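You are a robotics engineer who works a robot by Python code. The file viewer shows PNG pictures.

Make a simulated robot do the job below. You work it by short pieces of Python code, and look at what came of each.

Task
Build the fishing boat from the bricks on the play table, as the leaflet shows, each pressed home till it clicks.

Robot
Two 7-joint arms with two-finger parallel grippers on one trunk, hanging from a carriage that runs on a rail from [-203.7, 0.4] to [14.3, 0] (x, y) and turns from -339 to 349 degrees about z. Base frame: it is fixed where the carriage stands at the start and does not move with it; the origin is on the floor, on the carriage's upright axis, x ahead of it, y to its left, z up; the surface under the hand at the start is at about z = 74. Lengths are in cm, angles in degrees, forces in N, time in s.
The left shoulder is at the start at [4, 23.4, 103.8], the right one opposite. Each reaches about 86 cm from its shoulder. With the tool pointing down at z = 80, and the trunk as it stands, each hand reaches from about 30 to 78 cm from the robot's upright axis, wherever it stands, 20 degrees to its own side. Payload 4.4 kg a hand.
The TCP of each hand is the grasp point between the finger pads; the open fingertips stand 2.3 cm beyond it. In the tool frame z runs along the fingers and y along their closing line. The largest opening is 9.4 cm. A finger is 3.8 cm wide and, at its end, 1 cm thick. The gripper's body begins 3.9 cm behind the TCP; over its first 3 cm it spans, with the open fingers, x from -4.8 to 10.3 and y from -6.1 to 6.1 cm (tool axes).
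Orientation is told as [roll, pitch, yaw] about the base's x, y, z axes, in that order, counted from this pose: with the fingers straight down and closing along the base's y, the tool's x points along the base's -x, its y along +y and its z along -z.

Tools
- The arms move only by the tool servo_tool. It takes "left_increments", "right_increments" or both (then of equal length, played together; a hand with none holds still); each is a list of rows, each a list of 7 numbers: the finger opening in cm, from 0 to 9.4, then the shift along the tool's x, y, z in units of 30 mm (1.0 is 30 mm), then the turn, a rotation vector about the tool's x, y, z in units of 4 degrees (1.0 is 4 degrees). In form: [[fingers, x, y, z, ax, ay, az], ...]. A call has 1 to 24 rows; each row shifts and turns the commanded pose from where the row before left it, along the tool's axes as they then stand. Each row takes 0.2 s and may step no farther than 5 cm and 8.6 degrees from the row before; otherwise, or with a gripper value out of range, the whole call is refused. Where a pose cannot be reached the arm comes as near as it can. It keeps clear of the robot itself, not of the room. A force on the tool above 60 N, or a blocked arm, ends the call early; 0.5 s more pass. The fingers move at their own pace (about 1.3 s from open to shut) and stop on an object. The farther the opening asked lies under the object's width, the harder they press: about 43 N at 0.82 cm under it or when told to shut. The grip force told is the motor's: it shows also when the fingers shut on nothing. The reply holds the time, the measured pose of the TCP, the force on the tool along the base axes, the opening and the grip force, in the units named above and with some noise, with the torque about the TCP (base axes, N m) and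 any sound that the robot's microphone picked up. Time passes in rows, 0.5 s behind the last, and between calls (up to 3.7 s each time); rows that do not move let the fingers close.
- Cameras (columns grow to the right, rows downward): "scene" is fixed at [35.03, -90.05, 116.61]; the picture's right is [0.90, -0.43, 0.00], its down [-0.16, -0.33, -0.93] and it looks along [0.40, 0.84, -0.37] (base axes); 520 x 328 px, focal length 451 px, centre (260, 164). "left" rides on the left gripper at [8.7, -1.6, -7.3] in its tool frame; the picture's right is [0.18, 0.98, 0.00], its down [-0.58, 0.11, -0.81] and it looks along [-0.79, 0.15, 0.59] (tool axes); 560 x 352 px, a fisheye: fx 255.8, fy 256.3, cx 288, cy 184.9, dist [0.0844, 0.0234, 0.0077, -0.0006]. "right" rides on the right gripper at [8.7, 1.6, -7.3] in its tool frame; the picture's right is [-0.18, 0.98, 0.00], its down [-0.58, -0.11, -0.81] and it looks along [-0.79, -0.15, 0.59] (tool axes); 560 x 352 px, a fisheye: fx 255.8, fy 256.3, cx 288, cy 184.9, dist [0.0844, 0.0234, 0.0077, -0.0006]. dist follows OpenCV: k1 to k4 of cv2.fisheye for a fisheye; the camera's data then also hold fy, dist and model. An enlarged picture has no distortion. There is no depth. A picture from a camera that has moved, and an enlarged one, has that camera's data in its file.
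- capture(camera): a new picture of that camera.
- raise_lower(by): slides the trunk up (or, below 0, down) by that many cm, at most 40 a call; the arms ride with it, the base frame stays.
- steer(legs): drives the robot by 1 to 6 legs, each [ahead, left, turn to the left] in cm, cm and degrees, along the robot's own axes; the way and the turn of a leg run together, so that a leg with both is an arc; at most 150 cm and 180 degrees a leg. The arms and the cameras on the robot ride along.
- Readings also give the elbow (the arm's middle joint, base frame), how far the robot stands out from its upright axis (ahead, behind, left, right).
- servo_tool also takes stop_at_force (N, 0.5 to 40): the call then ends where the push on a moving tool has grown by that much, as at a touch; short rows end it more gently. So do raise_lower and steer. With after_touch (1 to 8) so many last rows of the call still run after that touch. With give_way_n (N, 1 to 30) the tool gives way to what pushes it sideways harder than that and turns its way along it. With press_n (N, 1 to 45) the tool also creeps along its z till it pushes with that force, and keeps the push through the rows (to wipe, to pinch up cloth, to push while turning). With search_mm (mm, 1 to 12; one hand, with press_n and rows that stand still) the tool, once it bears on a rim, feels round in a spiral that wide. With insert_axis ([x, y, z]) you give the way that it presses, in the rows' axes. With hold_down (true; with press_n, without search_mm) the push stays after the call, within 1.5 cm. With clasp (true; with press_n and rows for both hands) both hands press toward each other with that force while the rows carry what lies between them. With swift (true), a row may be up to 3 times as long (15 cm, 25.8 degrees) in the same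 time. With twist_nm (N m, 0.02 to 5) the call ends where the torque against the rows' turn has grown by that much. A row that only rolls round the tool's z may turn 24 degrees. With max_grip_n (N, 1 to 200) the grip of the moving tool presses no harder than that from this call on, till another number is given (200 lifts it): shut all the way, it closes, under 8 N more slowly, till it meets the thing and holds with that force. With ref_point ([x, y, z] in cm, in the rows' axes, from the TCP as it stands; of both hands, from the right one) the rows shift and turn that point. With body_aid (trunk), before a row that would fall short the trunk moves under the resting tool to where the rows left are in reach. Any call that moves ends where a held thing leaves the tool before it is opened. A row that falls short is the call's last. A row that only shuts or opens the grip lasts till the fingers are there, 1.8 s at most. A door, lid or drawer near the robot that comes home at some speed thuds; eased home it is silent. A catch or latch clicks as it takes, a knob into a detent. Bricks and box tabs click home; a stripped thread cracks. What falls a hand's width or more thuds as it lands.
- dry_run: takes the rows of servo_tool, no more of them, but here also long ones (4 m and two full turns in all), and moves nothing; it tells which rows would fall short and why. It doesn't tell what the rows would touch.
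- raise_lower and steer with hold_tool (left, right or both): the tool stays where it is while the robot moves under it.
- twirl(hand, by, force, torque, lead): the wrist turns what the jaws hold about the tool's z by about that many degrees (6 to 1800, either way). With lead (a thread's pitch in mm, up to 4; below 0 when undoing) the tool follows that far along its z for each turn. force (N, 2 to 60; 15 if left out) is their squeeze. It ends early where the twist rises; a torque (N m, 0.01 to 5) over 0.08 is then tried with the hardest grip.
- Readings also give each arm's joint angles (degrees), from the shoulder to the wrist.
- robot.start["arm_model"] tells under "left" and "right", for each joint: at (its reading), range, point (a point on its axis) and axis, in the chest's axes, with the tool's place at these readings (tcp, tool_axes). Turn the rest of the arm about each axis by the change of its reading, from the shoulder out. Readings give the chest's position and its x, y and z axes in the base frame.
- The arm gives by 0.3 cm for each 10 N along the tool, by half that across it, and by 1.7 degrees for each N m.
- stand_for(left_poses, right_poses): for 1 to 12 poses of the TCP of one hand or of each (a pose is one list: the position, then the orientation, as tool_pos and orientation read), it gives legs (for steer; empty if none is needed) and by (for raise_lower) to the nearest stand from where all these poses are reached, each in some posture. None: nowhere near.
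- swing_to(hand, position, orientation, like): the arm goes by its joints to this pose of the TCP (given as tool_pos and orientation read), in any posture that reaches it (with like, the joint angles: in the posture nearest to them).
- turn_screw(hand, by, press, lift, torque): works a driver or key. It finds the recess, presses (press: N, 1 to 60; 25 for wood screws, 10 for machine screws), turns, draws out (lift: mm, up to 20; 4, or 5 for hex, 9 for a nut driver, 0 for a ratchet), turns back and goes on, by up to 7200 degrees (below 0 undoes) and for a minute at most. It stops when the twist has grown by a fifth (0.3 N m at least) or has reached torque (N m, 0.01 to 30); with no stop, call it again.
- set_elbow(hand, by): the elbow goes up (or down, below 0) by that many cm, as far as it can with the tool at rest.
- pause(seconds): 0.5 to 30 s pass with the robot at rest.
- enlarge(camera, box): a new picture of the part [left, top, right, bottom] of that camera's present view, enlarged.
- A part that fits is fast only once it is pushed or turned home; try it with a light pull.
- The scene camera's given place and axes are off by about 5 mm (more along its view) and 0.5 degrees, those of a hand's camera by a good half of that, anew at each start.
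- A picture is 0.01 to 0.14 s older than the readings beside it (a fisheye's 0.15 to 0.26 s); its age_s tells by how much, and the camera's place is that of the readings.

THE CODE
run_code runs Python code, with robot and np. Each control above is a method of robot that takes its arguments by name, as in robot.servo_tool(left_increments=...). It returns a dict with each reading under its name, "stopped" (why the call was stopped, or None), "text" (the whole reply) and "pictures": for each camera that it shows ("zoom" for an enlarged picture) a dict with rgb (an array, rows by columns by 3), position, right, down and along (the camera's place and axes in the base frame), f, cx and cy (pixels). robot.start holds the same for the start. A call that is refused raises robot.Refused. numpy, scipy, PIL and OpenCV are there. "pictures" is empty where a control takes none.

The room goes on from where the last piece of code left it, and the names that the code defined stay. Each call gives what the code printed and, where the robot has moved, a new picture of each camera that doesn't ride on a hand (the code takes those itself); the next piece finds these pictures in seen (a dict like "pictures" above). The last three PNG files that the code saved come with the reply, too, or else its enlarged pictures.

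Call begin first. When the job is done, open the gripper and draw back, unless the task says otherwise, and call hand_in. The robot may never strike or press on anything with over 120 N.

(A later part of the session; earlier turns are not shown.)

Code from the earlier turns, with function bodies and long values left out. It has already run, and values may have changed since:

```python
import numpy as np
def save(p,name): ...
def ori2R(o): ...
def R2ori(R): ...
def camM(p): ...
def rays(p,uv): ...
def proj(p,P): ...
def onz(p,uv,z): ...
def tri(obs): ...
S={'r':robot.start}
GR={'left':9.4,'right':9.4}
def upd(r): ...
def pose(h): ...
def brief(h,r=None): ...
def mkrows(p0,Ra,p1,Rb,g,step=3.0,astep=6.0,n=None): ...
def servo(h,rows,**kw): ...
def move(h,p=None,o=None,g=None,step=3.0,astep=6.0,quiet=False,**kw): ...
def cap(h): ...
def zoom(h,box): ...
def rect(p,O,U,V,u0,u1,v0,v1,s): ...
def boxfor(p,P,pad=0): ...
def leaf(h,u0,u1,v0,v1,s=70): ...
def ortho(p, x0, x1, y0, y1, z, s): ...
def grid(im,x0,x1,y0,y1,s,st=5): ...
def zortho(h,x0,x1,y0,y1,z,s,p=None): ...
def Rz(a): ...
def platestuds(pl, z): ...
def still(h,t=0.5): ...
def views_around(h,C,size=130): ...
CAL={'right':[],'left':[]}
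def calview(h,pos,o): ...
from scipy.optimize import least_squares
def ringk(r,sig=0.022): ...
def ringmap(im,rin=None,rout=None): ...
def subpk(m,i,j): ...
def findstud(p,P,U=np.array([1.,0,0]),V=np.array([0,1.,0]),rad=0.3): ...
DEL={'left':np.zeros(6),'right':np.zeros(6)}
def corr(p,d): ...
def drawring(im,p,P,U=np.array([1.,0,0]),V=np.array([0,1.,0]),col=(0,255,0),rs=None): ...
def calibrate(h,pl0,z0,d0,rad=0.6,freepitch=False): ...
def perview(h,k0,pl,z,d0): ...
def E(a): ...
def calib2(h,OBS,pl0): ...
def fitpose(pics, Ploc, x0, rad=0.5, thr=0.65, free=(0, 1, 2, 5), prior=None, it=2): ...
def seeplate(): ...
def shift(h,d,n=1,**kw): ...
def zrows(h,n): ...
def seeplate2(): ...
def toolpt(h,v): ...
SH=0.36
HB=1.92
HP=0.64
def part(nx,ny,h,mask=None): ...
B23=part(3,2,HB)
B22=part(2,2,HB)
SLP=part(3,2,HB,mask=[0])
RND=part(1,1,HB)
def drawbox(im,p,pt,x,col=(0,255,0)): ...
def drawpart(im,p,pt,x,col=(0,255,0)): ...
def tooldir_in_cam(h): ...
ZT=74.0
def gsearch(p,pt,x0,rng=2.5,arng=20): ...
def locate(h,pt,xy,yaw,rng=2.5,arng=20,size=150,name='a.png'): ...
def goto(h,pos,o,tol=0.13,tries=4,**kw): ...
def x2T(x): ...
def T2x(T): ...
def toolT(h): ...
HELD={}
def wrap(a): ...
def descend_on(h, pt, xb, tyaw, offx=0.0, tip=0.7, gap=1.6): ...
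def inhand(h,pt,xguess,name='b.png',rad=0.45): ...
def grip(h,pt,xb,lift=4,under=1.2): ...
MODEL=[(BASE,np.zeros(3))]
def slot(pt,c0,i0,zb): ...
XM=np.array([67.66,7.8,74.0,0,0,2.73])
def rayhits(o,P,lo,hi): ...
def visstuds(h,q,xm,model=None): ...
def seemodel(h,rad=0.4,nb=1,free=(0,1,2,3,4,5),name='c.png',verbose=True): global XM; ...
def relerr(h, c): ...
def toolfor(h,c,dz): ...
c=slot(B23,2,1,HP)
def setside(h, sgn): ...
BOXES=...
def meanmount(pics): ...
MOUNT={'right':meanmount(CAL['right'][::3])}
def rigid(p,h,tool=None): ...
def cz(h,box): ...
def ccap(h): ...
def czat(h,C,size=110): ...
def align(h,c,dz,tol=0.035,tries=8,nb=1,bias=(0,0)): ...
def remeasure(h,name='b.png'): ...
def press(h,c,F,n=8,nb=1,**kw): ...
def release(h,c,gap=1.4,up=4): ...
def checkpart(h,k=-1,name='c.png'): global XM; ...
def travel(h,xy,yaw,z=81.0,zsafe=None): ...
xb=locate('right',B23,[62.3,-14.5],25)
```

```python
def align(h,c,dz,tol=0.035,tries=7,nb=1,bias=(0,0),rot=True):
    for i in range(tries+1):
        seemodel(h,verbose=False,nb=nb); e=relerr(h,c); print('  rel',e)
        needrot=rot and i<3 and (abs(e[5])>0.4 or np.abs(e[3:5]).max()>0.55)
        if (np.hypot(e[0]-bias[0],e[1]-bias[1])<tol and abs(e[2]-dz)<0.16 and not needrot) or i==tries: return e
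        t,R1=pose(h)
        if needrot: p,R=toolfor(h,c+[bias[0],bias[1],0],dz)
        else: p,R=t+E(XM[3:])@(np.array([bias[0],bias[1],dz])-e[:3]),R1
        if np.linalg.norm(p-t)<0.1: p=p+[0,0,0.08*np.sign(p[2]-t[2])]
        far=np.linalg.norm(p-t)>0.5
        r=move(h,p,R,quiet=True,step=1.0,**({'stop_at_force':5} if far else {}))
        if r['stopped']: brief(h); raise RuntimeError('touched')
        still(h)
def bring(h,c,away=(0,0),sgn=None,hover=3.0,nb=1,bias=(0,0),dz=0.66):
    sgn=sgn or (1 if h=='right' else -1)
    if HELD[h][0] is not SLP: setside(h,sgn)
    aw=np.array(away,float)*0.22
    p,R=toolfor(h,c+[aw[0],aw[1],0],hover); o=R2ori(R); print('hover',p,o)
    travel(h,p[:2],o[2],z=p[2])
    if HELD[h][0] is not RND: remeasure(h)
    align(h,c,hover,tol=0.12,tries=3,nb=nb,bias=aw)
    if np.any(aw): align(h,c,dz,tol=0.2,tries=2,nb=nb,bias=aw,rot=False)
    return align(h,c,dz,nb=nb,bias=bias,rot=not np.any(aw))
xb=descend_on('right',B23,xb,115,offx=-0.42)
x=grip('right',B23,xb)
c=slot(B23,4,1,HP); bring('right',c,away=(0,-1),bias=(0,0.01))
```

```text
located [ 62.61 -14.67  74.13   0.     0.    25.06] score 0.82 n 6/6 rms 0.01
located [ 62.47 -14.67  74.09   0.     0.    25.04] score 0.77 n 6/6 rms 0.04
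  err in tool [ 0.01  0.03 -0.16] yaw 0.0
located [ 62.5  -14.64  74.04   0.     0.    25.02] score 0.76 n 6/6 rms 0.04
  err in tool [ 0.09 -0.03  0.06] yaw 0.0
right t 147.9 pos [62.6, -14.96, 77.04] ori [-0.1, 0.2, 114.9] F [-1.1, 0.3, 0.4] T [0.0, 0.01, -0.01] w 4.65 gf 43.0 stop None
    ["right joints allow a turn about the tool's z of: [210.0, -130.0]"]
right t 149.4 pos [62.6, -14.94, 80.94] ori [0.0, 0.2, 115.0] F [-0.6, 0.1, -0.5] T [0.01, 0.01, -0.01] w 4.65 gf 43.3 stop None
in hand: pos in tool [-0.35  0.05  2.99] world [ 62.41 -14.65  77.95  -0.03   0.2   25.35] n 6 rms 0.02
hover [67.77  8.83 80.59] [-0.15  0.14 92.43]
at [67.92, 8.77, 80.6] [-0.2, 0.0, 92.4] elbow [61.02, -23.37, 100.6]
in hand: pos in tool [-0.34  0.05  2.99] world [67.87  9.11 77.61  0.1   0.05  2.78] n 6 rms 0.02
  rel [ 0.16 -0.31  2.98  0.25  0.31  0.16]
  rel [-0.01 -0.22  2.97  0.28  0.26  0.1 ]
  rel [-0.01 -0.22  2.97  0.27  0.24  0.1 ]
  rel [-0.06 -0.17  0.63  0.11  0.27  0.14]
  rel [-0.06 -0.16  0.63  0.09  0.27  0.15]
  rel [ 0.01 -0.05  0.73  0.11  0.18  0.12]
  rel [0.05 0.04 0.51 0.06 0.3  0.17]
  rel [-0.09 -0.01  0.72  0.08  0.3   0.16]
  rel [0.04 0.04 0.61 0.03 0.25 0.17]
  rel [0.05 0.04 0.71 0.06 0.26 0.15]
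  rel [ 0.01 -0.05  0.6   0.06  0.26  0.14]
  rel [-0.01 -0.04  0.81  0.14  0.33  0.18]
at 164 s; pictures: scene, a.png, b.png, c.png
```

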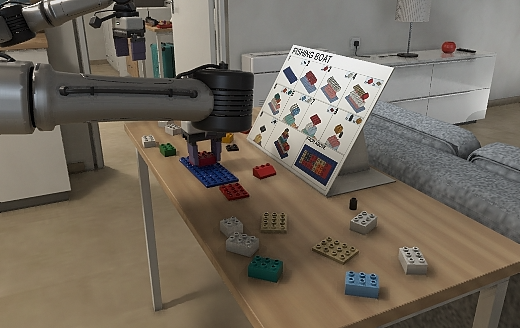

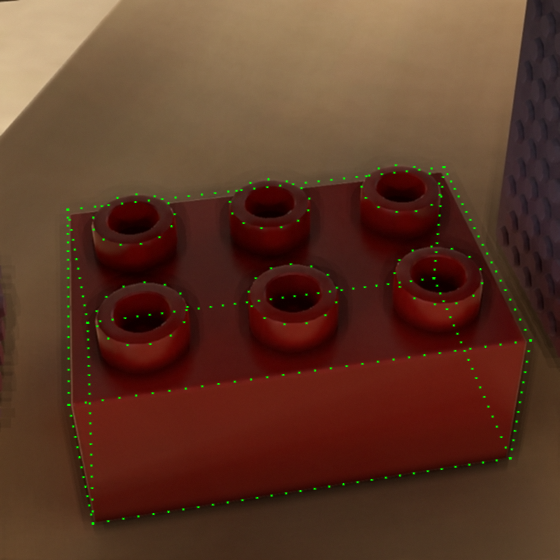

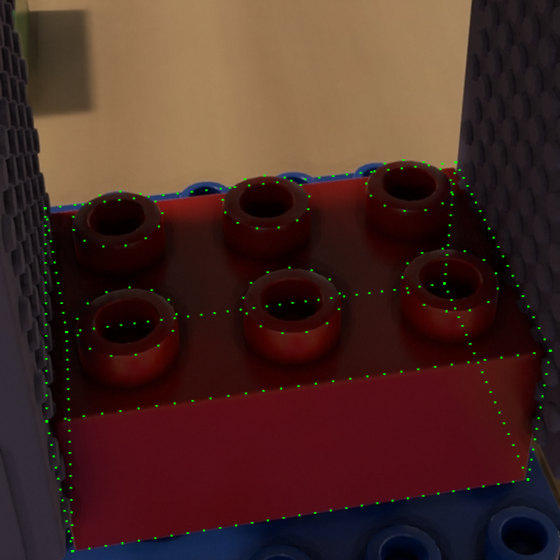

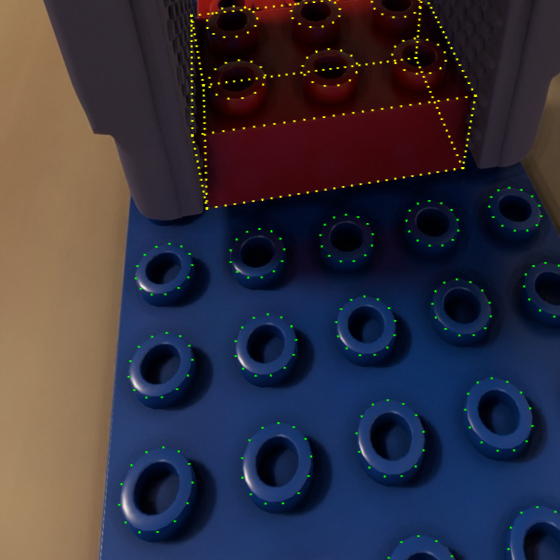

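```python
r,e=press('right',c,5,n=12)
if e[2]<0.33 and np.hypot(e[0],e[1]-0.03)<0.06: r,e=press('right',c,20,n=10)
```

```text
right t 166.1 pos [67.83, 9.08, 78.03] ori [-0.2, -0.1, 92.4] F [-0.7, -1.3, 4.4] T [0.02, 0.03, -0.01] w 4.65 gf 43.4 stop None
    ["right joints allow a turn about the tool's z of: [180.0, -160.0]"]
in hand: pos in tool [-0.34  0.05  2.99] world [67.78  9.43 75.04  0.23 -0.02  2.74] n 6 rms 0.02
model [67.86  7.8  74.09  0.06 -0.09  2.62] n 12 rms 0.04
  after 5 N rel [0.   0.03 0.31 0.16 0.07 0.12]
right t 168.3 pos [67.81, 9.12, 77.69] ori [-0.1, 0.0, 92.5] F [-4.5, -2.7, 19.5] T [-0.17, 0.15, 0.01] w 4.65 gf 42.8 stop None
    ["right joints allow a turn about the tool's z of: [180.0, -160.0]", 'heard: click']
in hand: pos in tool [-0.35  0.05  2.99] world [67.75  9.47 74.7   0.34  0.1   2.85] n 6 rms 0.02
model [67.83  7.83 74.06  0.02 -0.19  2.63] n 11 rms 0.04
  after 20 N rel [-0.    0.04 -0.    0.32  0.29  0.22]
at 168 s; pictures: scene, b.png, c.png
```

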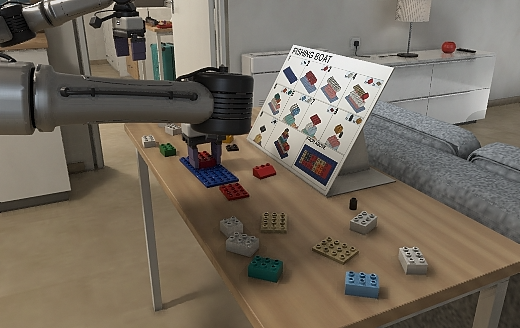

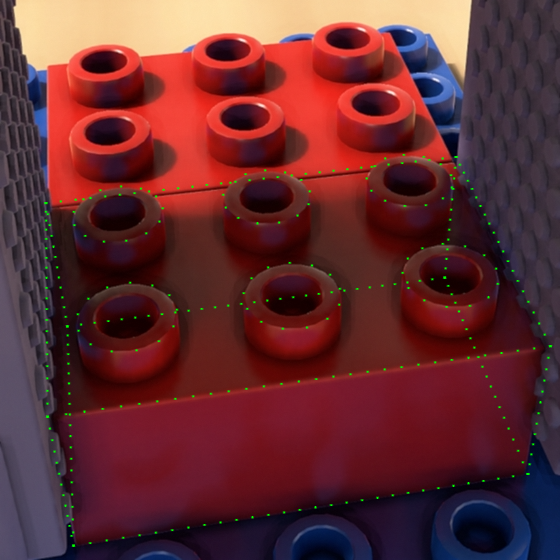

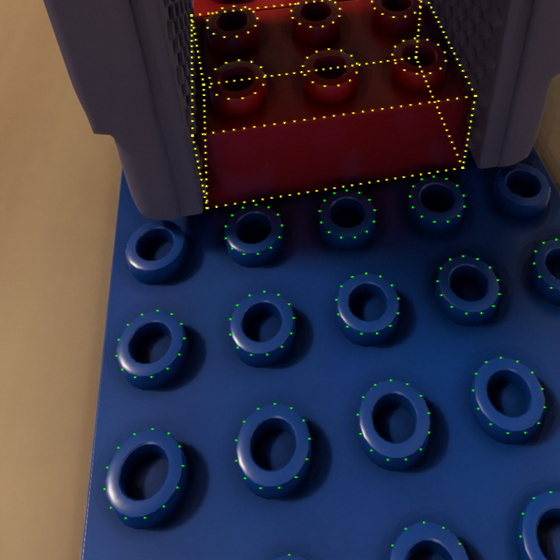

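```python
release('right',c); checkpart('right')
def heading(): 
    a=np.array(S['r']['chest axes']); return np.degrees(np.arctan2(a[0,1],a[0,0]))
def park(h,z=98):
    hd=heading(); s=1 if h=='left' else -1
    xy=np.array(S['r']['chest position'][:2])+(Rz(hd)@[44,s*27,0])[:2]
    t,R=pose(h); move(h,[t[0],t[1],max(t[2],91)],R,quiet=True)
    travel(h,xy,hd-s*30,z=z,zsafe=91)
def turn(to):
    r=upd(robot.steer(legs=[[0,0,float(to-heading())]])); print(r['stopped'],r['robot x, y, heading'],r['chest position'],r['left_tool_pos'],r['right_tool_pos'],r['left_elbow'],r['right_elbow'])
park('right'); turn(-15)
```

```text
eased [-0.5, 0.4, 2.2]
right t 171.0 pos [67.81, 9.05, 77.68] ori [-0.1, 0.0, 92.4] F [-0.4, 0.3, 0.8] T [0.02, 0.01, 0.02] w 6.22 gf 0.0 stop None
    ["right joints allow a turn about the tool's z of: [180.0, -160.0]"]
right t 172.6 pos [67.64, 9.06, 81.48] ori [-0.1, 0.0, 92.4] F [1.0, 0.4, -0.8] T [0.04, -0.01, -0.02] w 6.22 gf 0.0 stop None
model [67.78  7.74 74.06 -0.05  0.08  2.74] 46 0.05  part off by [ 0.01  0.01 -0.01 -0.   -0.    0.07] 6 0.03
at [63.21, -14.81, 97.8] [0.2, -0.3, 45.0] elbow [52.52, -45.42, 107.69]
None [13.74, 0.04, -14.8] [13.57, -0.17, 103.46] [76.16, 17.23, 98.88] [48.97, -37.72, 97.75] [55.7, 41.03, 105.97] [24.37, -58.62, 107.66]
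at 178 s; pictures: scene, c.png
```

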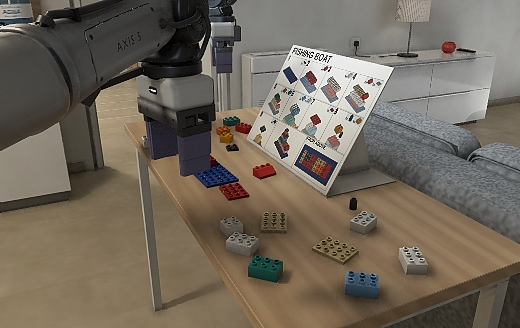

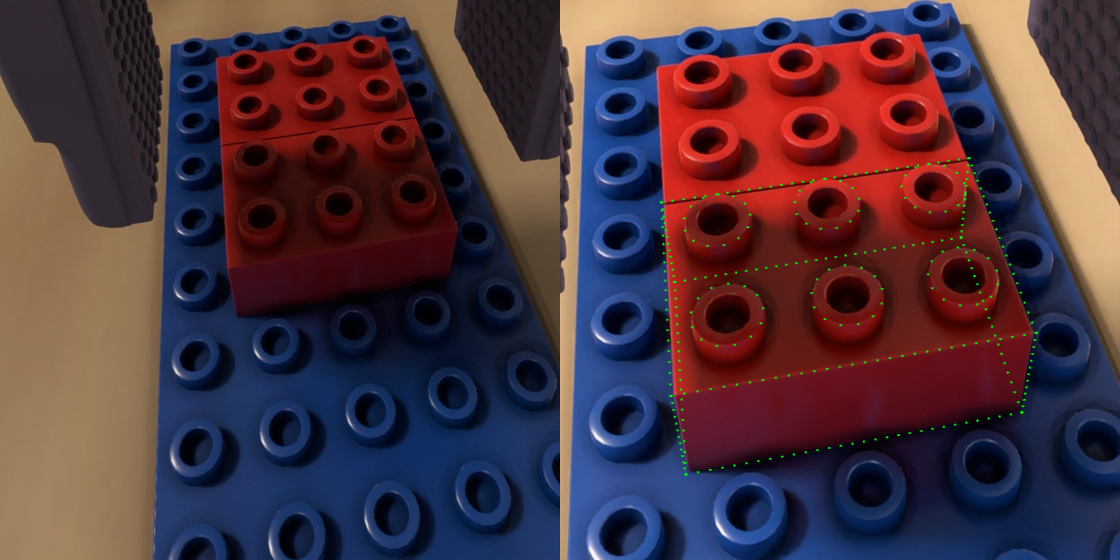

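```python
HELD['left']=None
XK=np.array([67.77,7.79,74.03,0,0,2.73])
CAL['left']=[]
move('left',[68,10,90],[0,0,-50],quiet=True)
for pos,o in [([67.8,6,82],[0,0,-87]),([67.8,9,86],[0,0,-87]),([68,8,83],[0,0,-135]),([68,7,83],[0,0,-170]),([67,7,83],[0,0,-45]),([67,6,82],[0,0,0]),([68,4,84],[0,15,-90]),([68,8,84],[15,0,-90]),([67.8,2,81],[0,0,-87])]:
    r=move('left',pos,o,quiet=True); still('left'); brief('left')
    z=zoom('left',BOXES['left'][0]); z['tool']=pose('left'); CAL['left'].append(z)
MOUNT['left']=meanmount(CAL['left']); print(MOUNT['left'])
CAL['left']=[rigid(p,'left',p['tool']) for p in CAL['left']]
OL=[]; ims=[]
Rsave=S['r']
for p in CAL['left']:
    S['r']=dict(Rsave); S['r']['left_tool_pos']=p['tool'][0]; S['r']['left_orientation']=R2ori(p['tool'][1])
    P=visstuds('left',p,XK); x,n,e=fitpose([p],P,XK,rad=0.7,free=range(6),it=3,thr=0.6); print(x,n,e); OL.append(x)
    im=p['rgb'].copy()
    for Q in P@E(x[3:]).T+x[:3]: drawring(im,p,Q)
    ims.append(im)
S['r']=Rsave
save(np.hstack([ims[0],ims[3],ims[8]]),'a.png')
```

```text
left t 182.5 pos [67.71, 6.01, 82.07] ori [0.2, -0.3, -87.0] F [-0.1, -0.8, -1.1] T [-0.01, 0.01, 0.03] w 9.38 gf 0.2 stop None
left t 183.8 pos [67.59, 8.97, 85.93] ori [-0.1, 0.2, -86.9] F [-0.1, 0.1, -0.7] T [0.01, -0.01, 0.02] w 9.38 gf 0.0 stop None
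left t 186.5 pos [68.2, 8.03, 82.96] ori [-0.2, -0.1, -134.9] F [0.3, 0.4, 0.1] T [-0.01, 0.02, 0.01] w 9.38 gf 0.0 stop None
left t 188.5 pos [68.0, 7.02, 83.15] ori [0.0, 0.1, -169.8] F [-0.3, -0.6, 0.0] T [-0.05, -0.01, -0.01] w 9.38 gf 0.1 stop None
left t 193.6 pos [66.95, 7.06, 82.81] ori [0.1, 0.0, -45.4] F [0.2, 0.3, -0.2] T [0.0, 0.01, 0.0] w 9.38 gf 0.0 stop None
left t 196.0 pos [67.11, 5.89, 81.98] ori [0.2, 0.0, -0.1] F [0.0, -0.6, -0.3] T [-0.01, 0.01, -0.01] w 9.38 gf 0.1 stop None
left t 200.2 pos [67.96, 4.15, 84.02] ori [0.0, 14.8, -89.7] F [0.1, -0.2, 0.8] T [-0.01, -0.03, 0.03] w 9.38 gf 0.0 stop None
left t 202.0 pos [68.02, 7.98, 84.15] ori [15.1, 0.0, -90.3] F [0.1, -0.2, 0.5] T [-0.01, 0.0, -0.03] w 9.38 gf 0.0 stop None
left t 204.2 pos [67.81, 2.01, 80.88] ori [0.0, 0.1, -87.0] F [-0.6, -0.2, -0.4] T [0.01, -0.02, 0.01] w 9.38 gf 0.2 stop None
(array([ 8.71, -1.66, -7.36]), array([[ 0.18,  0.98,  0.  ],
       [-0.58,  0.11, -0.81],
       [-0.79,  0.15,  0.59]]))
[67.68  8.14 74.31  0.15  0.15  2.5 ] 34 0.051657015670106145
[67.54  8.02 74.15 -0.02  0.28  2.58] 40 0.037159994549792824
[67.92  8.05 74.26  0.09  0.3   2.46] 39 0.0843310517102829
[68.13  7.93 74.24  0.24  0.36  2.6 ] 34 0.0789015872749485
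[67.42  7.88 74.24  0.12 -0.06  2.59] 33 0.04433824505321517
[67.52  7.45 74.23  0.08 -0.22  2.61] 32 0.04829704788709792
[67.66  8.   74.25  0.01  0.07  2.62] 35 0.048213760997356456
[67.63  8.07 74.22  0.15  0.2   2.4 ] 37 0.042249875269678785
[67.61  8.19 74.14 -0.18  0.23  2.57] 24 0.041801102799334425
at 204 s; pictures: scene, a.png
```

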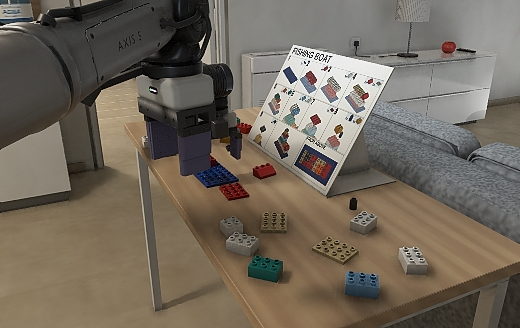

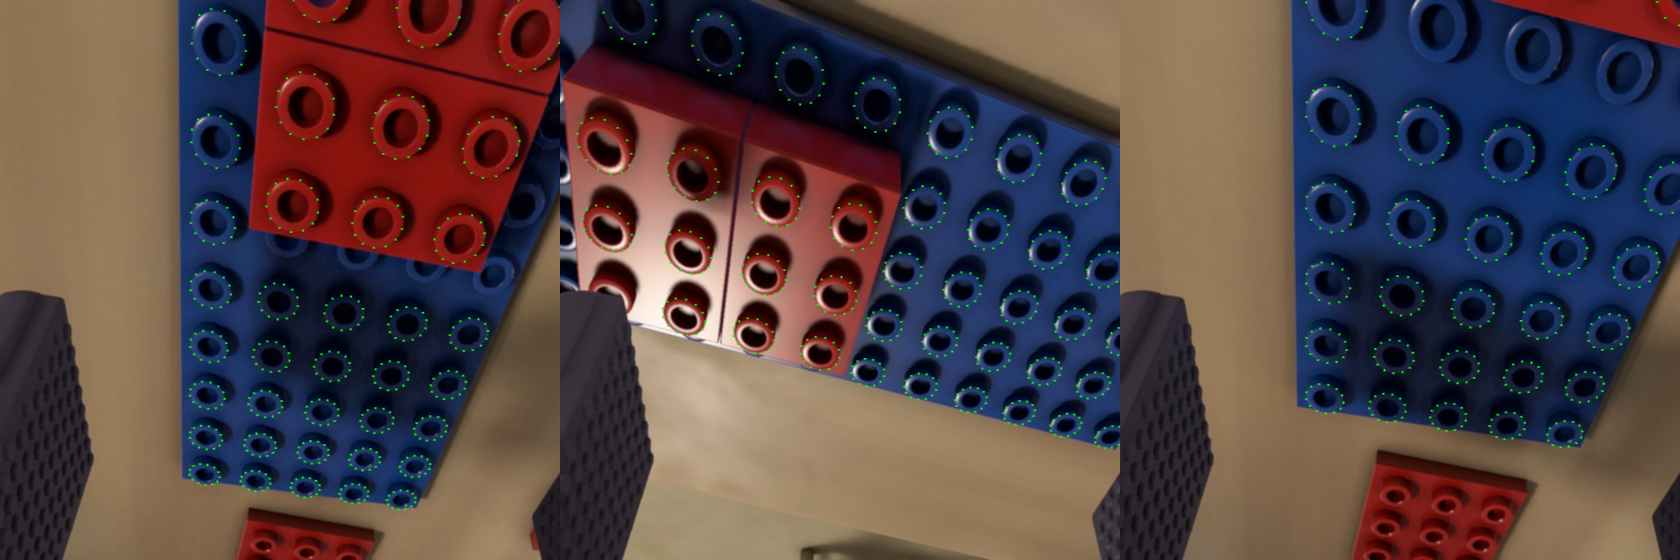

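```python
def camT(p):
    T=np.eye(4); T[:3,:3]=camM(p).T; T[:3,3]=p['position']; return T
def res(d):
    o=[]
    for p,x in zip(CAL['left'],OL):
        y=T2x(camT(corr(p,d))@np.linalg.inv(camT(p))@x2T(x)); o.append((y-XK)/[.07,.07,.07,.1,.1,.1])
    return np.concatenate(o)
s=least_squares(res,np.zeros(6)); DEL['left']=s.x; print(s.x); print(s.fun.reshape(-1,6))
GR['left']=7
travel('left',[73.5,33],-15-0,z=81.5)
xb=locate('left',B23,[73.8,33],72)
```

```text
[ 0.02  0.05  0.39 -0.05 -0.24 -0.01]
[[ 0.86  0.68  1.25  2.24  0.09 -0.44]
 [-0.85 -0.95 -1.08  0.59  1.42  0.34]
 [ 0.51 -0.91  0.49  0.4   1.53 -0.83]
 [ 1.11 -0.88  0.18  1.13  2.72  0.56]
 [-0.42 -0.29  0.31  2.67 -1.14  0.53]
 [ 0.72 -2.82  0.14  2.19 -1.55  0.69]
 [ 0.56 -0.52 -0.65  0.76 -1.19  0.36]
 [ 0.78 -0.46  0.44  1.64  0.61 -1.3 ]
 [-0.25  1.38 -1.02 -1.    0.95  0.28]]
at [73.53, 32.86, 81.57] [-0.2, -0.1, -15.0] elbow [46.33, 50.89, 100.95]
located [74.61 33.43 74.01  0.    0.   67.59] score 0.77 n 6/6 rms 0.03
at 209 s; pictures: scene, a.png
```

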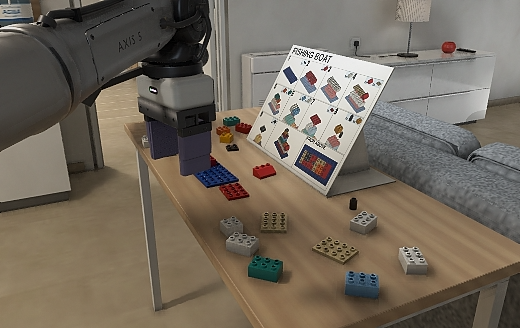

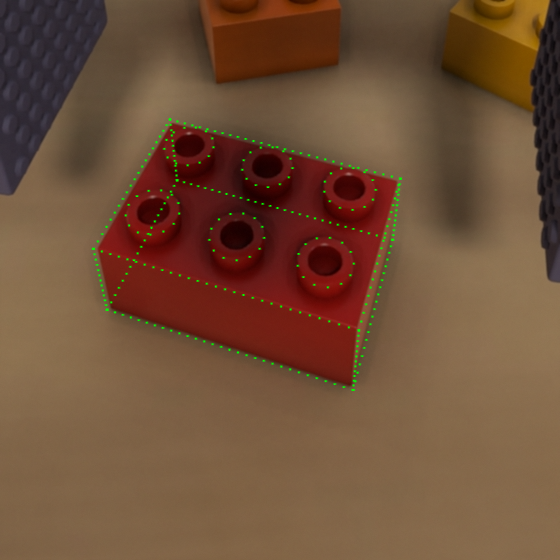

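```python
xb=descend_on('left',B23,xb,-22,offx=0.42)
x=grip('left',B23,xb)
c=slot(B23,6,1,HP)
def bring(h,c,away=(0,0),sgn=None,hover=3.0,nb=1,bias=(0,0),dz=0.66,tol=0.06):
    sgn=sgn or (1 if h=='right' else -1)
    if HELD[h][0] is not SLP: setside(h,sgn)
    aw=np.array(away,float)*0.22
    p,R=toolfor(h,c+[aw[0],aw[1],0],hover); o=R2ori(R); print('hover',p,o)
    travel(h,p[:2],o[2],z=p[2])
    if HELD[h][0] is not RND: remeasure(h)
    align(h,c,hover,tol=0.12,tries=3,nb=nb,bias=aw)
    if np.any(aw): align(h,c,dz,tol=0.2,tries=1,nb=nb,bias=aw,rot=False)
    return align(h,c,dz,tol=tol,nb=nb,bias=bias,rot=False)
bring('left',c,away=(0,-1),bias=(0,-0.04))
```

```text
located [74.59 33.55 74.1   0.    0.   67.57] score 0.78 n 6/6 rms 0.03
located [74.73 33.46 73.99  0.    0.   67.57] score 0.72 n 6/6 rms 0.03
  err in tool [-0.07 -0.15 -0.13] yaw 0.3
left t 215.4 pos [75.12, 33.48, 76.81] ori [-0.3, 0.2, -22.7] F [0.0, 0.1, 0.2] T [-0.01, 0.0, 0.01] w 4.64 gf 43.2 stop None
    ["left joints allow a turn about the tool's z of: [180.0, -150.0]"]
left t 216.9 pos [74.98, 33.24, 80.75] ori [-0.3, 0.3, -22.8] F [0.1, -0.7, 0.1] T [0.0, 0.03, -0.01] w 4.64 gf 43.3 stop None
in hand: pos in tool [ 0.31 -0.03  2.82] world [74.67 33.32 77.94 -0.03 -0.19 67.59] n 5 rms 0.01
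hover [67.95  5.61 80.51] [ -0.57   0.27 -87.65]
at [68.17, 5.75, 80.68] [0.1, 0.0, -87.6] elbow [57.61, 36.62, 98.65]
in hand: pos in tool [ 0.31 -0.05  2.81] world [68.11  6.05 77.87 -0.38  0.05  2.68] n 6 rms 0.03
  rel [ 0.11 -0.2   3.09 -0.52 -0.    0.14]
  rel [ 0.11 -0.2   3.09 -0.52  0.01  0.14]
  rel [ 0.05 -0.29  0.74 -0.61 -0.    0.14]
  rel [ 0.05 -0.29  0.74 -0.6  -0.    0.14]
  rel [ 0.06 -0.06  0.63 -0.57  0.03  0.14]
  rel [-0.02 -0.02  0.73 -0.58  0.01  0.12]
at 226 s; pictures: scene, a.png, b.png, c.png
```

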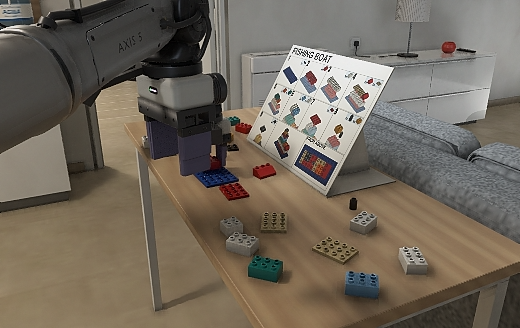

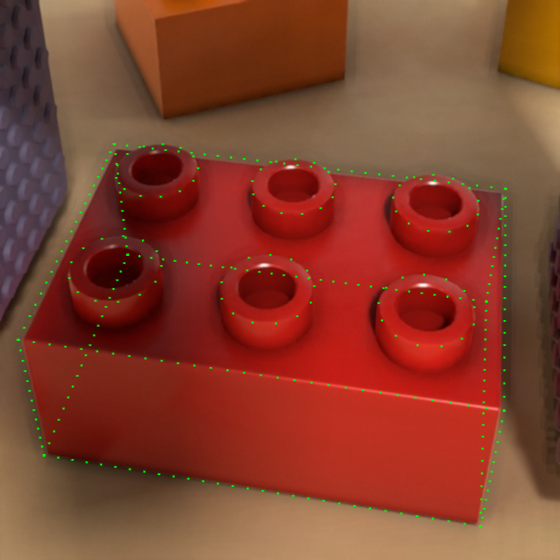

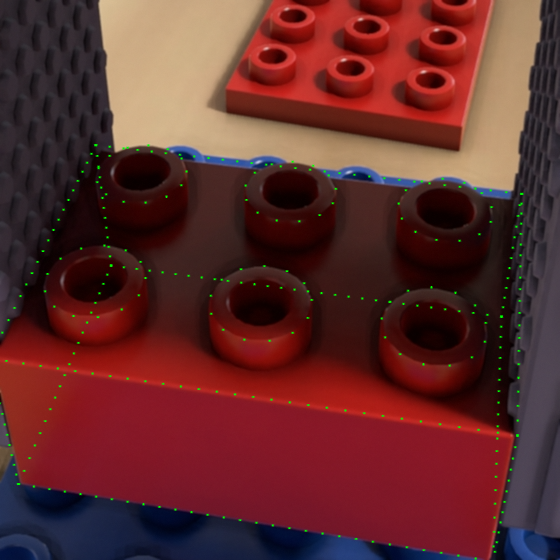

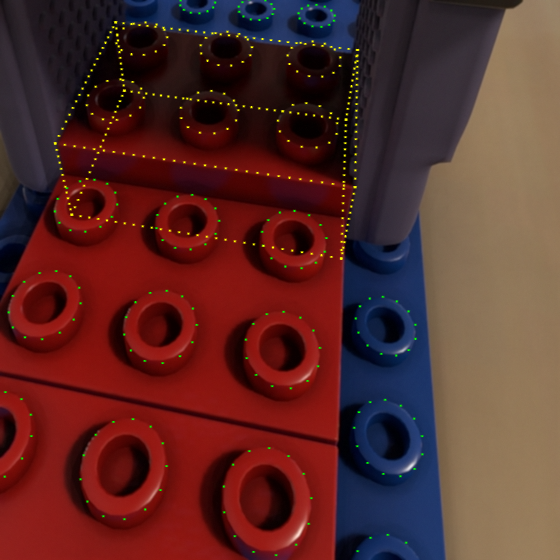

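```python
BOXES['left'][0]=[205,0,390,185]
def seat(h,c,F=20,nb=1,n1=12):
    r,e=press(h,c,5,n=n1,nb=nb); clicked='click' in r['text']
    if not clicked:
        if e[2]<0.34 and np.hypot(e[0],e[1])<0.09:
            r,e=press(h,c,F,n=10,nb=nb); clicked='click' in r['text']
        else: print('NOT ENGAGED')
    return clicked and abs(e[2])<0.08
ok=seat('left',c); print(ok)
if ok: release('left',c); checkpart('left')
```

```text
left t 228.2 pos [67.93, 5.85, 77.77] ori [0.1, 0.0, -87.6] F [-0.9, 0.2, 5.1] T [0.05, -0.01, -0.03] w 4.64 gf 42.9 stop None
    ["left joints allow a turn about the tool's z of: [160.0, -180.0]"]
in hand: pos in tool [ 0.27 -0.05  2.82] world [67.87  6.12 74.95 -0.84  0.06  2.55] n 6 rms 0.02
model [67.79  7.78 74.03  0.18  0.01  2.54] n 11 rms 0.03
  after 5 N rel [ 0.01 -0.06  0.28 -1.02  0.05  0.02]
left t 230.4 pos [67.89, 5.91, 77.49] ori [-0.1, 0.1, -87.6] F [-6.6, 1.5, 20.4] T [0.21, 0.21, -0.01] w 4.64 gf 42.9 stop None
    ["left joints allow a turn about the tool's z of: [160.0, -190.0]", 'heard: click']
in hand: pos in tool [ 0.28 -0.05  2.82] world [67.82  6.19 74.67 -0.71  0.34  2.52] n 6 rms 0.01
model [67.73  7.85 74.06  0.08  0.11  2.55] n 11 rms 0.03
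  after 20 N rel [ 0.01 -0.06 -0.02 -0.8   0.24 -0.03]
True
eased [-0.6, -0.1, 2.6]
left t 233.1 pos [67.86, 5.79, 77.31] ori [-0.1, 0.0, -87.6] F [0.5, 0.4, -0.3] T [0.0, -0.01, 0.0] w 6.22 gf 0.1 stop None
    ["left joints allow a turn about the tool's z of: [160.0, -190.0]"]
left t 235.3 pos [68.0, 5.98, 81.27] ori [-0.1, 0.0, -87.6] F [0.5, 0.1, 0.3] T [0.01, 0.0, 0.05] w 6.22 gf 0.0 stop None
model [67.91  7.83 74.06  0.04  0.06  2.81] 33 0.03  part off by [ 0.01  0.01  0.01 -0.    0.    0.19] 6 0.06
at 235 s; pictures: scene, b.png, c.png
```

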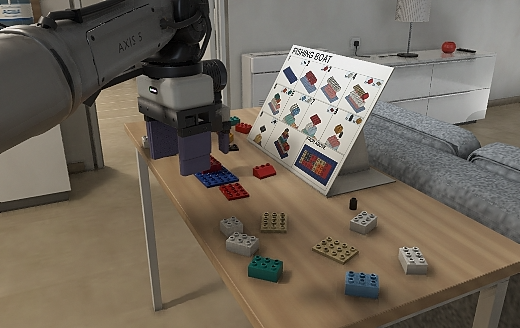

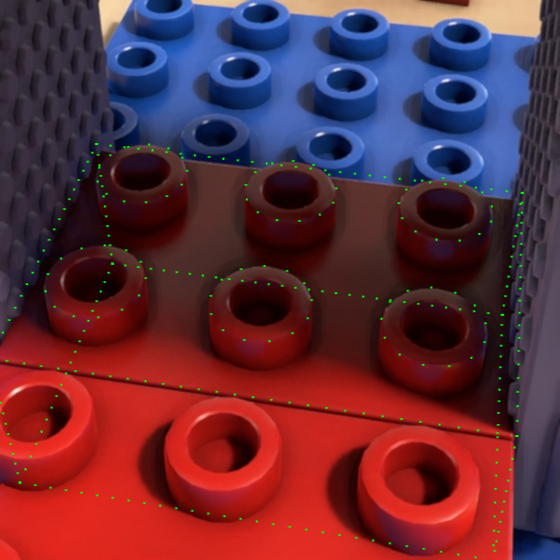

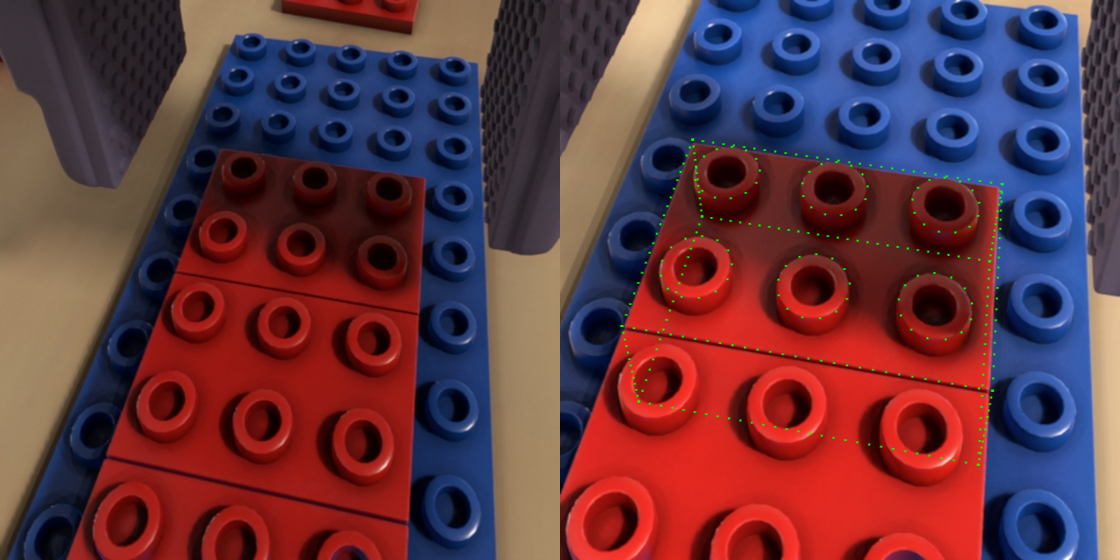

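```python
def inhand(h,pt,xguess,name='b.png',rad=0.45,tp=0.12):
    z=czat(h,x2T(xguess)[:3,:3]@[0,0,pt['h']]+xguess[:3],125 if pt['ny']<4 else 155)
    x,n,e=fitpose([z],pt['st'],xguess,rad=rad,free=range(6),prior=[1,1,1,tp,tp,5],it=3,thr=0.55)
    im=z['rgb'].copy(); drawpart(im,z,pt,x); 
    if name: save(np.rot90(im,2),name)
    T=np.linalg.inv(toolT(h))@x2T(x); HELD[h]=(pt,T)
    print('in hand: pos in tool',T[:3,3],'world',x,'n',n,'rms %.2f'%e); return x
travel('left',[83,34],0,z=86)
xb=locate('left',B23,[87.5,32.3],107,size=110)
xo=locate('left',B22,[81.5,32.7],5,size=110,name=None)
xt=locate('left',B23,[87.5,41],3,size=110,name=None)
xy_=locate('left',B22,[80,26],45,size=110,name=None)
pA=ccap('left'); save(np.rot90(pA['rgb'],2),'b.png')
zA=cz('left',[110,60,330,280]); save(grid(ortho(zA,76,100,18,46,74,35),76,100,18,46,35,2),'c.png')
```

```text
at [83.1, 34.18, 86.03] [-0.6, -0.2, -0.3] elbow [52.31, 45.65, 101.12]
located [ 88.51  32.66  74.09   0.     0.   110.61] score 0.78 n 6/6 rms 0.01
located [81.73 32.83 74.04  0.    0.    8.57] score 0.92 n 4/4 rms 0.02
located [87.85 41.26 74.06  0.    0.    3.64] score 0.48 n 3/6 rms 0.01
located [80.21 26.25 74.07  0.    0.   48.08] score 0.73 n 3/4 rms 0.01
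at 240 s; pictures: scene, a.png, b.png, c.png
```

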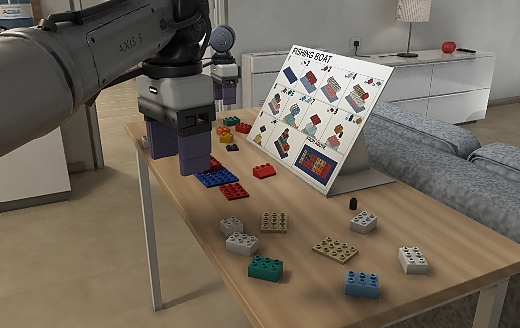

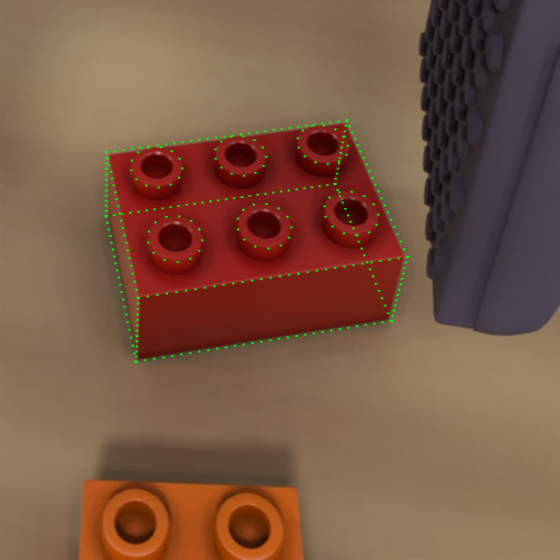

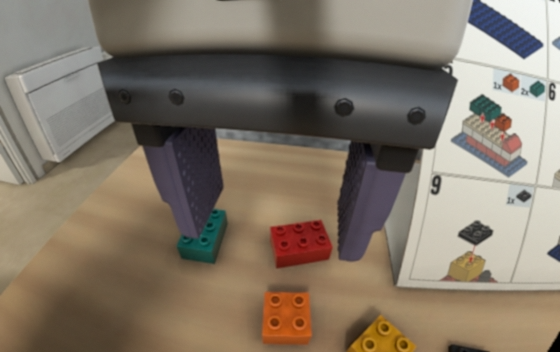

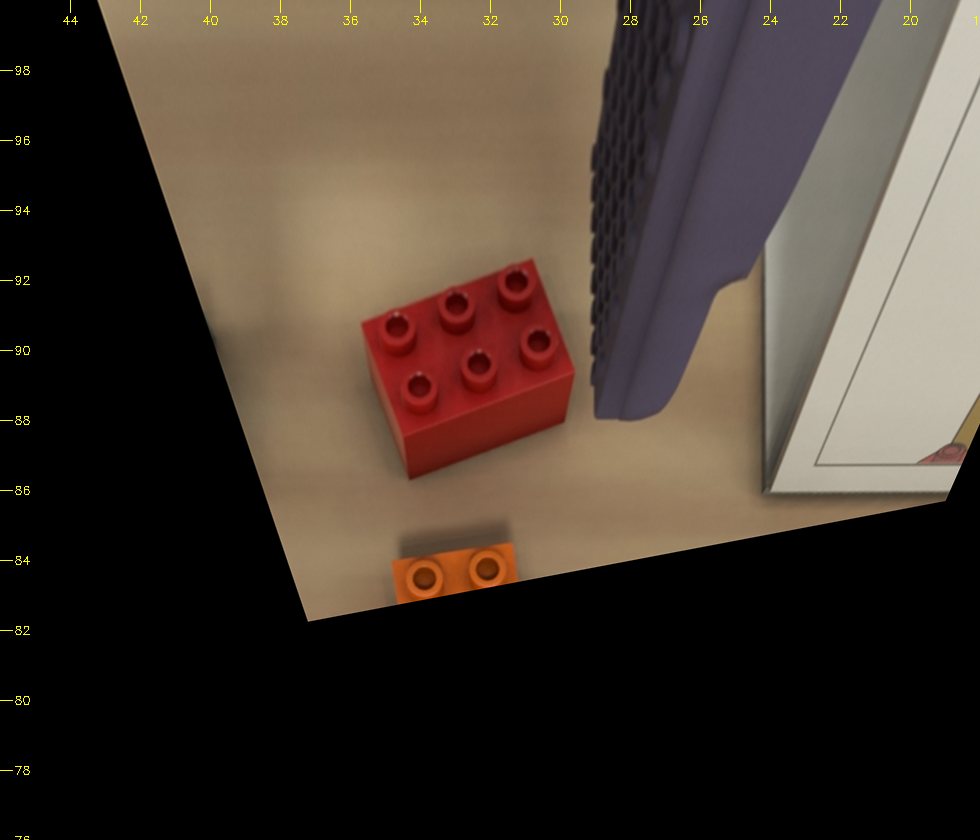

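```python
move('left',[86,34,83],[0,0,20.6],quiet=True)
xb=descend_on('left',B23,xb,20.6,offx=0.42)
x=grip('left',B23,xb)
t,R=pose('left'); move('left',t+[-6,0,3],R,quiet=True)
c=slot(B23,8,1,HP)
bring('left',c,away=(0,-1),bias=(0,-0.04))
```

```text
located [ 88.64  32.54  74.05   0.     0.   110.57] score 0.82 n 6/6 rms 0.01
located [ 88.61  32.79  74.06   0.     0.   110.64] score 0.78 n 6/6 rms 0.02
  err in tool [-0.12 -0.03  0.09] yaw -0.2
located [ 88.57  32.54  73.96   0.     0.   110.6 ] score 0.76 n 6/6 rms 0.02
  err in tool [ 0.02 -0.03  0.  ] yaw 0.4
left t 247.9 pos [88.98, 32.72, 76.9] ori [0.0, 0.2, 20.2] F [-0.7, 0.1, 0.2] T [0.04, 0.01, -0.02] w 4.65 gf 43.0 stop None
    ["left joints allow a turn about the tool's z of: [200.0, -130.0]"]
left t 249.5 pos [89.03, 32.82, 80.92] ori [0.0, 0.2, 20.2] F [0.7, -0.1, 0.3] T [-0.02, 0.01, 0.03] w 4.65 gf 43.1 stop None
in hand: pos in tool [ 0.43 -0.04  2.96] world [ 88.63  32.63  77.96  -0.07   0.05 110.48] n 6 rms 0.03
hover [68.22  2.37 80.65] [ -0.01   0.31 -87.47]
at [68.33, 2.55, 80.66] [0.3, 0.0, -87.8] elbow [58.86, 33.64, 99.12]
in hand: pos in tool [ 0.41 -0.04  2.97] world [68.29  2.96 77.69 -0.27 -0.25  2.34] n 6 rms 0.02
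  rel [ 0.24 -0.08  3.    0.04 -0.34 -0.55]
  rel [ 0.   -0.27  2.97 -0.25  0.35 -0.06]
  rel [ 0.   -0.27  2.97 -0.23  0.36 -0.06]
  rel [-0.12 -0.26  0.65 -0.24  0.24  0.06]
  rel [-0.12 -0.26  0.65 -0.23  0.24  0.05]
  rel [ 0.02 -0.02  0.63 -0.27  0.27  0.06]
at 260 s; pictures: scene, a.png, b.png, c.png
```

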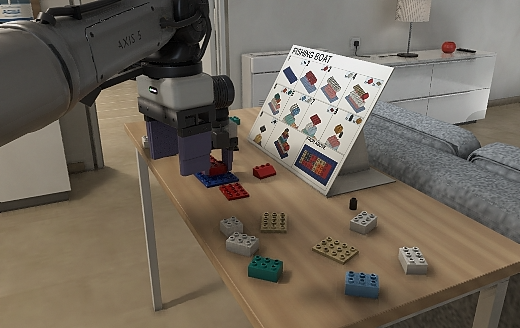

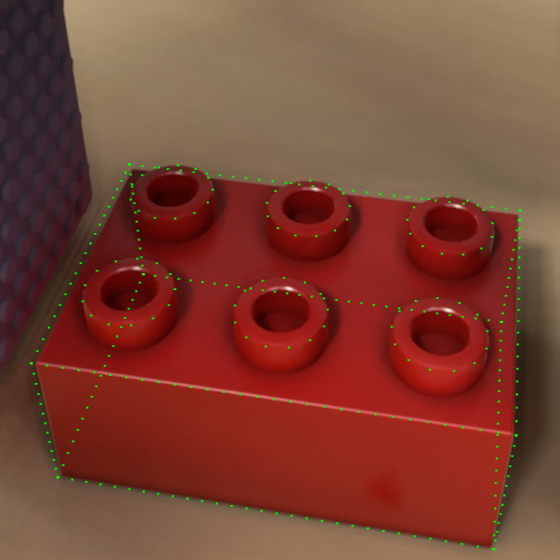

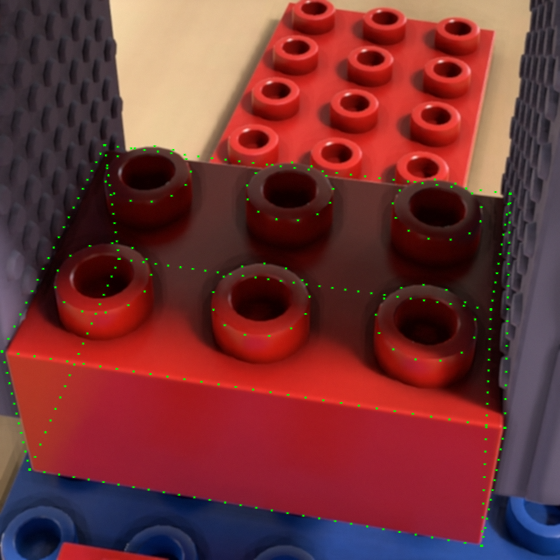

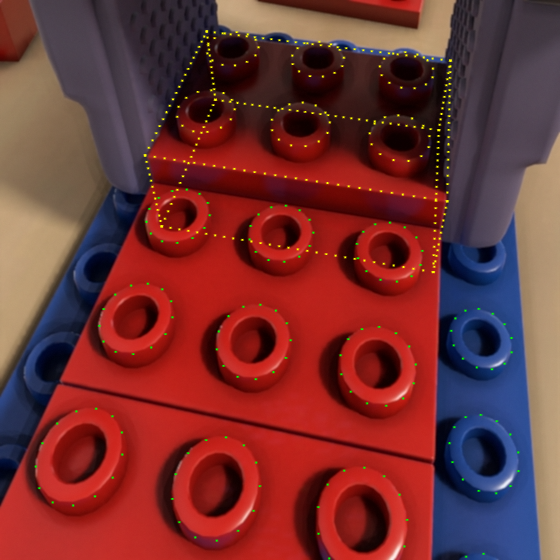

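```python
ok=seat('left',c); print(ok)
if ok:
    release('left',c); checkpart('left')
    travel('left',[59.3,32.5],-3,z=81.5)
    xb=locate('left',B23,[59.3,32.5],87)
```

```text
left t 262.7 pos [68.15, 2.52, 77.92] ori [-0.4, -0.2, -87.2] F [-1.4, 0.8, 4.7] T [0.08, -0.01, 0.05] w 4.65 gf 43.0 stop None
    ["left joints allow a turn about the tool's z of: [160.0, -180.0]"]
in hand: pos in tool [ 0.41 -0.05  2.96] world [68.06  2.91 74.96 -0.62  0.53  2.91] n 6 rms 0.04
model [67.79  7.75 74.   -0.24  0.2   2.94] n 10 rms 0.04
  after 5 N rel [ 0.02 -0.05  0.3  -0.38  0.33 -0.02]
left t 264.9 pos [68.12, 2.56, 77.65] ori [-0.4, 0.1, -87.1] F [-5.2, 1.8, 19.9] T [0.21, 0.09, 0.06] w 4.65 gf 43.0 stop None
    ["left joints allow a turn about the tool's z of: [160.0, -180.0]", 'heard: click']
in hand: pos in tool [ 0.4  -0.05  2.95] world [68.03  2.97 74.7  -0.42  0.58  3.05] n 6 rms 0.03
model [67.75  7.8  74.05 -0.1   0.29  3.04] n 10 rms 0.05
  after 20 N rel [ 0.02 -0.05 -0.   -0.32  0.29  0.01]
True
eased [0.1, -0.8, 1.6]
left t 267.8 pos [68.1, 2.53, 77.64] ori [-0.4, 0.0, -86.8] F [-1.2, 1.2, 0.2] T [0.01, 0.01, 0.0] w 6.22 gf 0.2 stop None
    ["left joints allow a turn about the tool's z of: [160.0, -180.0]"]
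left t 269.4 pos [68.2, 2.7, 81.57] ori [-0.4, 0.1, -86.8] F [0.2, 0.1, -0.1] T [-0.01, 0.0, 0.0] w 6.22 gf 0.1 stop None
model [67.78  7.96 73.99  0.04  0.19  3.44] 22 0.03  part off by [ 0.02 -0.01 -0.   -0.    0.    0.3 ] 6 0.05
at [59.23, 32.55, 81.32] [0.2, 0.0, -3.1] elbow [37.31, 56.38, 102.86]
located [59.04 32.97 74.01  0.    0.   85.51] score 0.74 n 6/6 rms 0.04
at 275 s; pictures: scene, b.png, c.png, a.png
```

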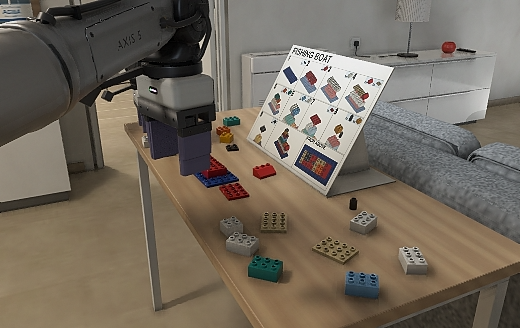

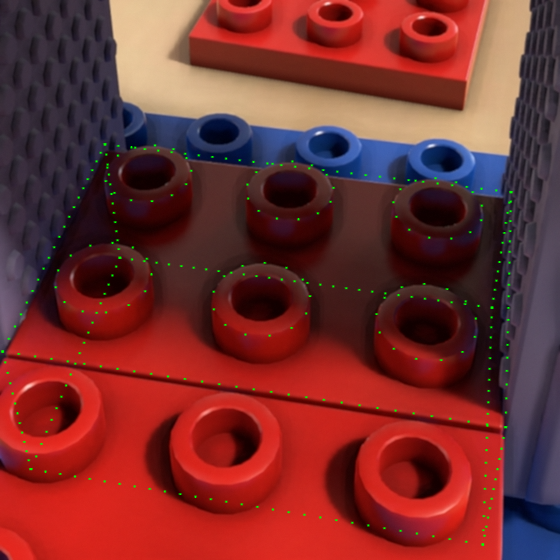

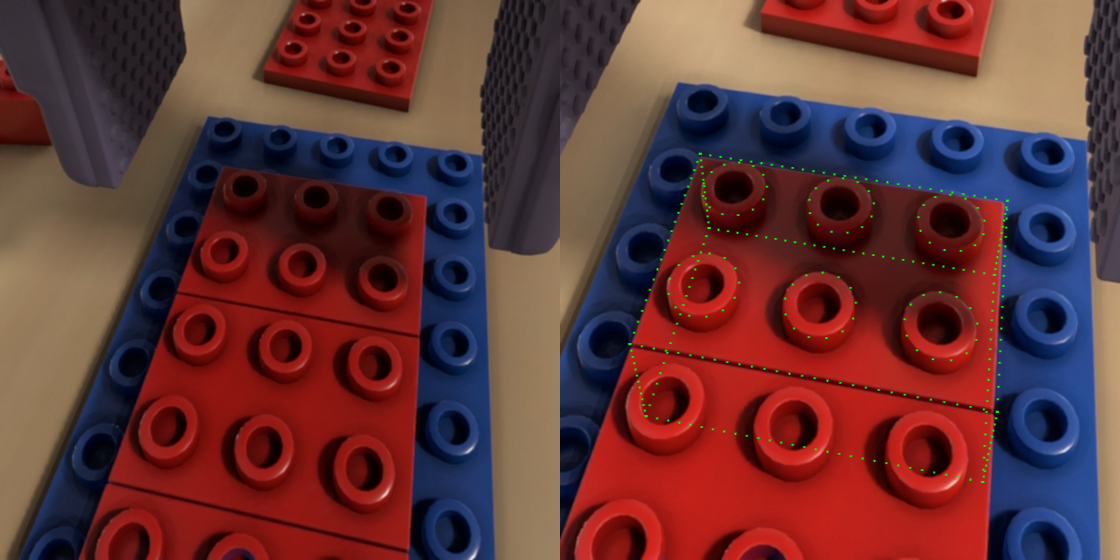

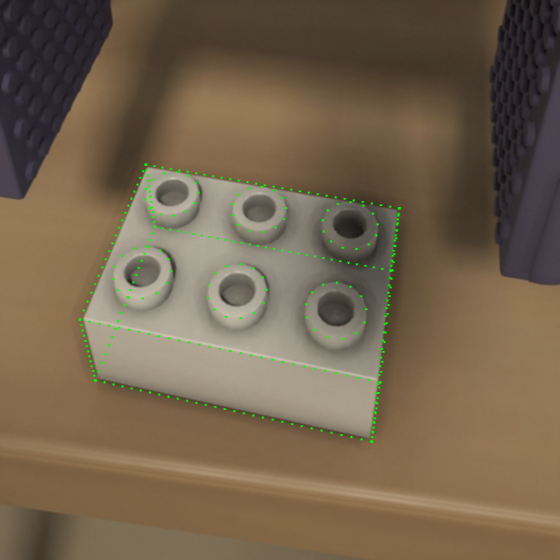

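```python
xb=descend_on('left',B23,xb,-4.5,offx=-0.55)
x=grip('left',B23,xb)
Z2=HP+HB
c=slot(B23,9,1,Z2)
bring('left',c,hover=2.0,bias=(0,-0.04))
```

```text
located [59.03 33.   74.    0.    0.   85.7 ] score 0.67 n 4/6 rms 0.01
Traceback (most recent call last):
  File "code44", line 2, in <module>
    xb=descend_on('left',B23,xb,-4.5,offx=-0.55)
  File "code23", line 30, in descend_on
    xb=locate(h,pt,xb[:2],xb[5],rng=0.5,arng=3,size=130,name='a.png')
  File "code22", line 23, in locate
    im=z['rgb'].copy(); drawpart(im,z,pt,x);
                        ~~~~~~~~^^^^^^^^^^^
  File "code21", line 18, in drawpart
    R=E(x[3:]); drawbox(im,p,pt,x,col)
        ~^^^^
TypeError: 'NoneType' object is not subscriptable
at 278 s; pictures: scene, 638_zoom.png, 642_zoom.png
```

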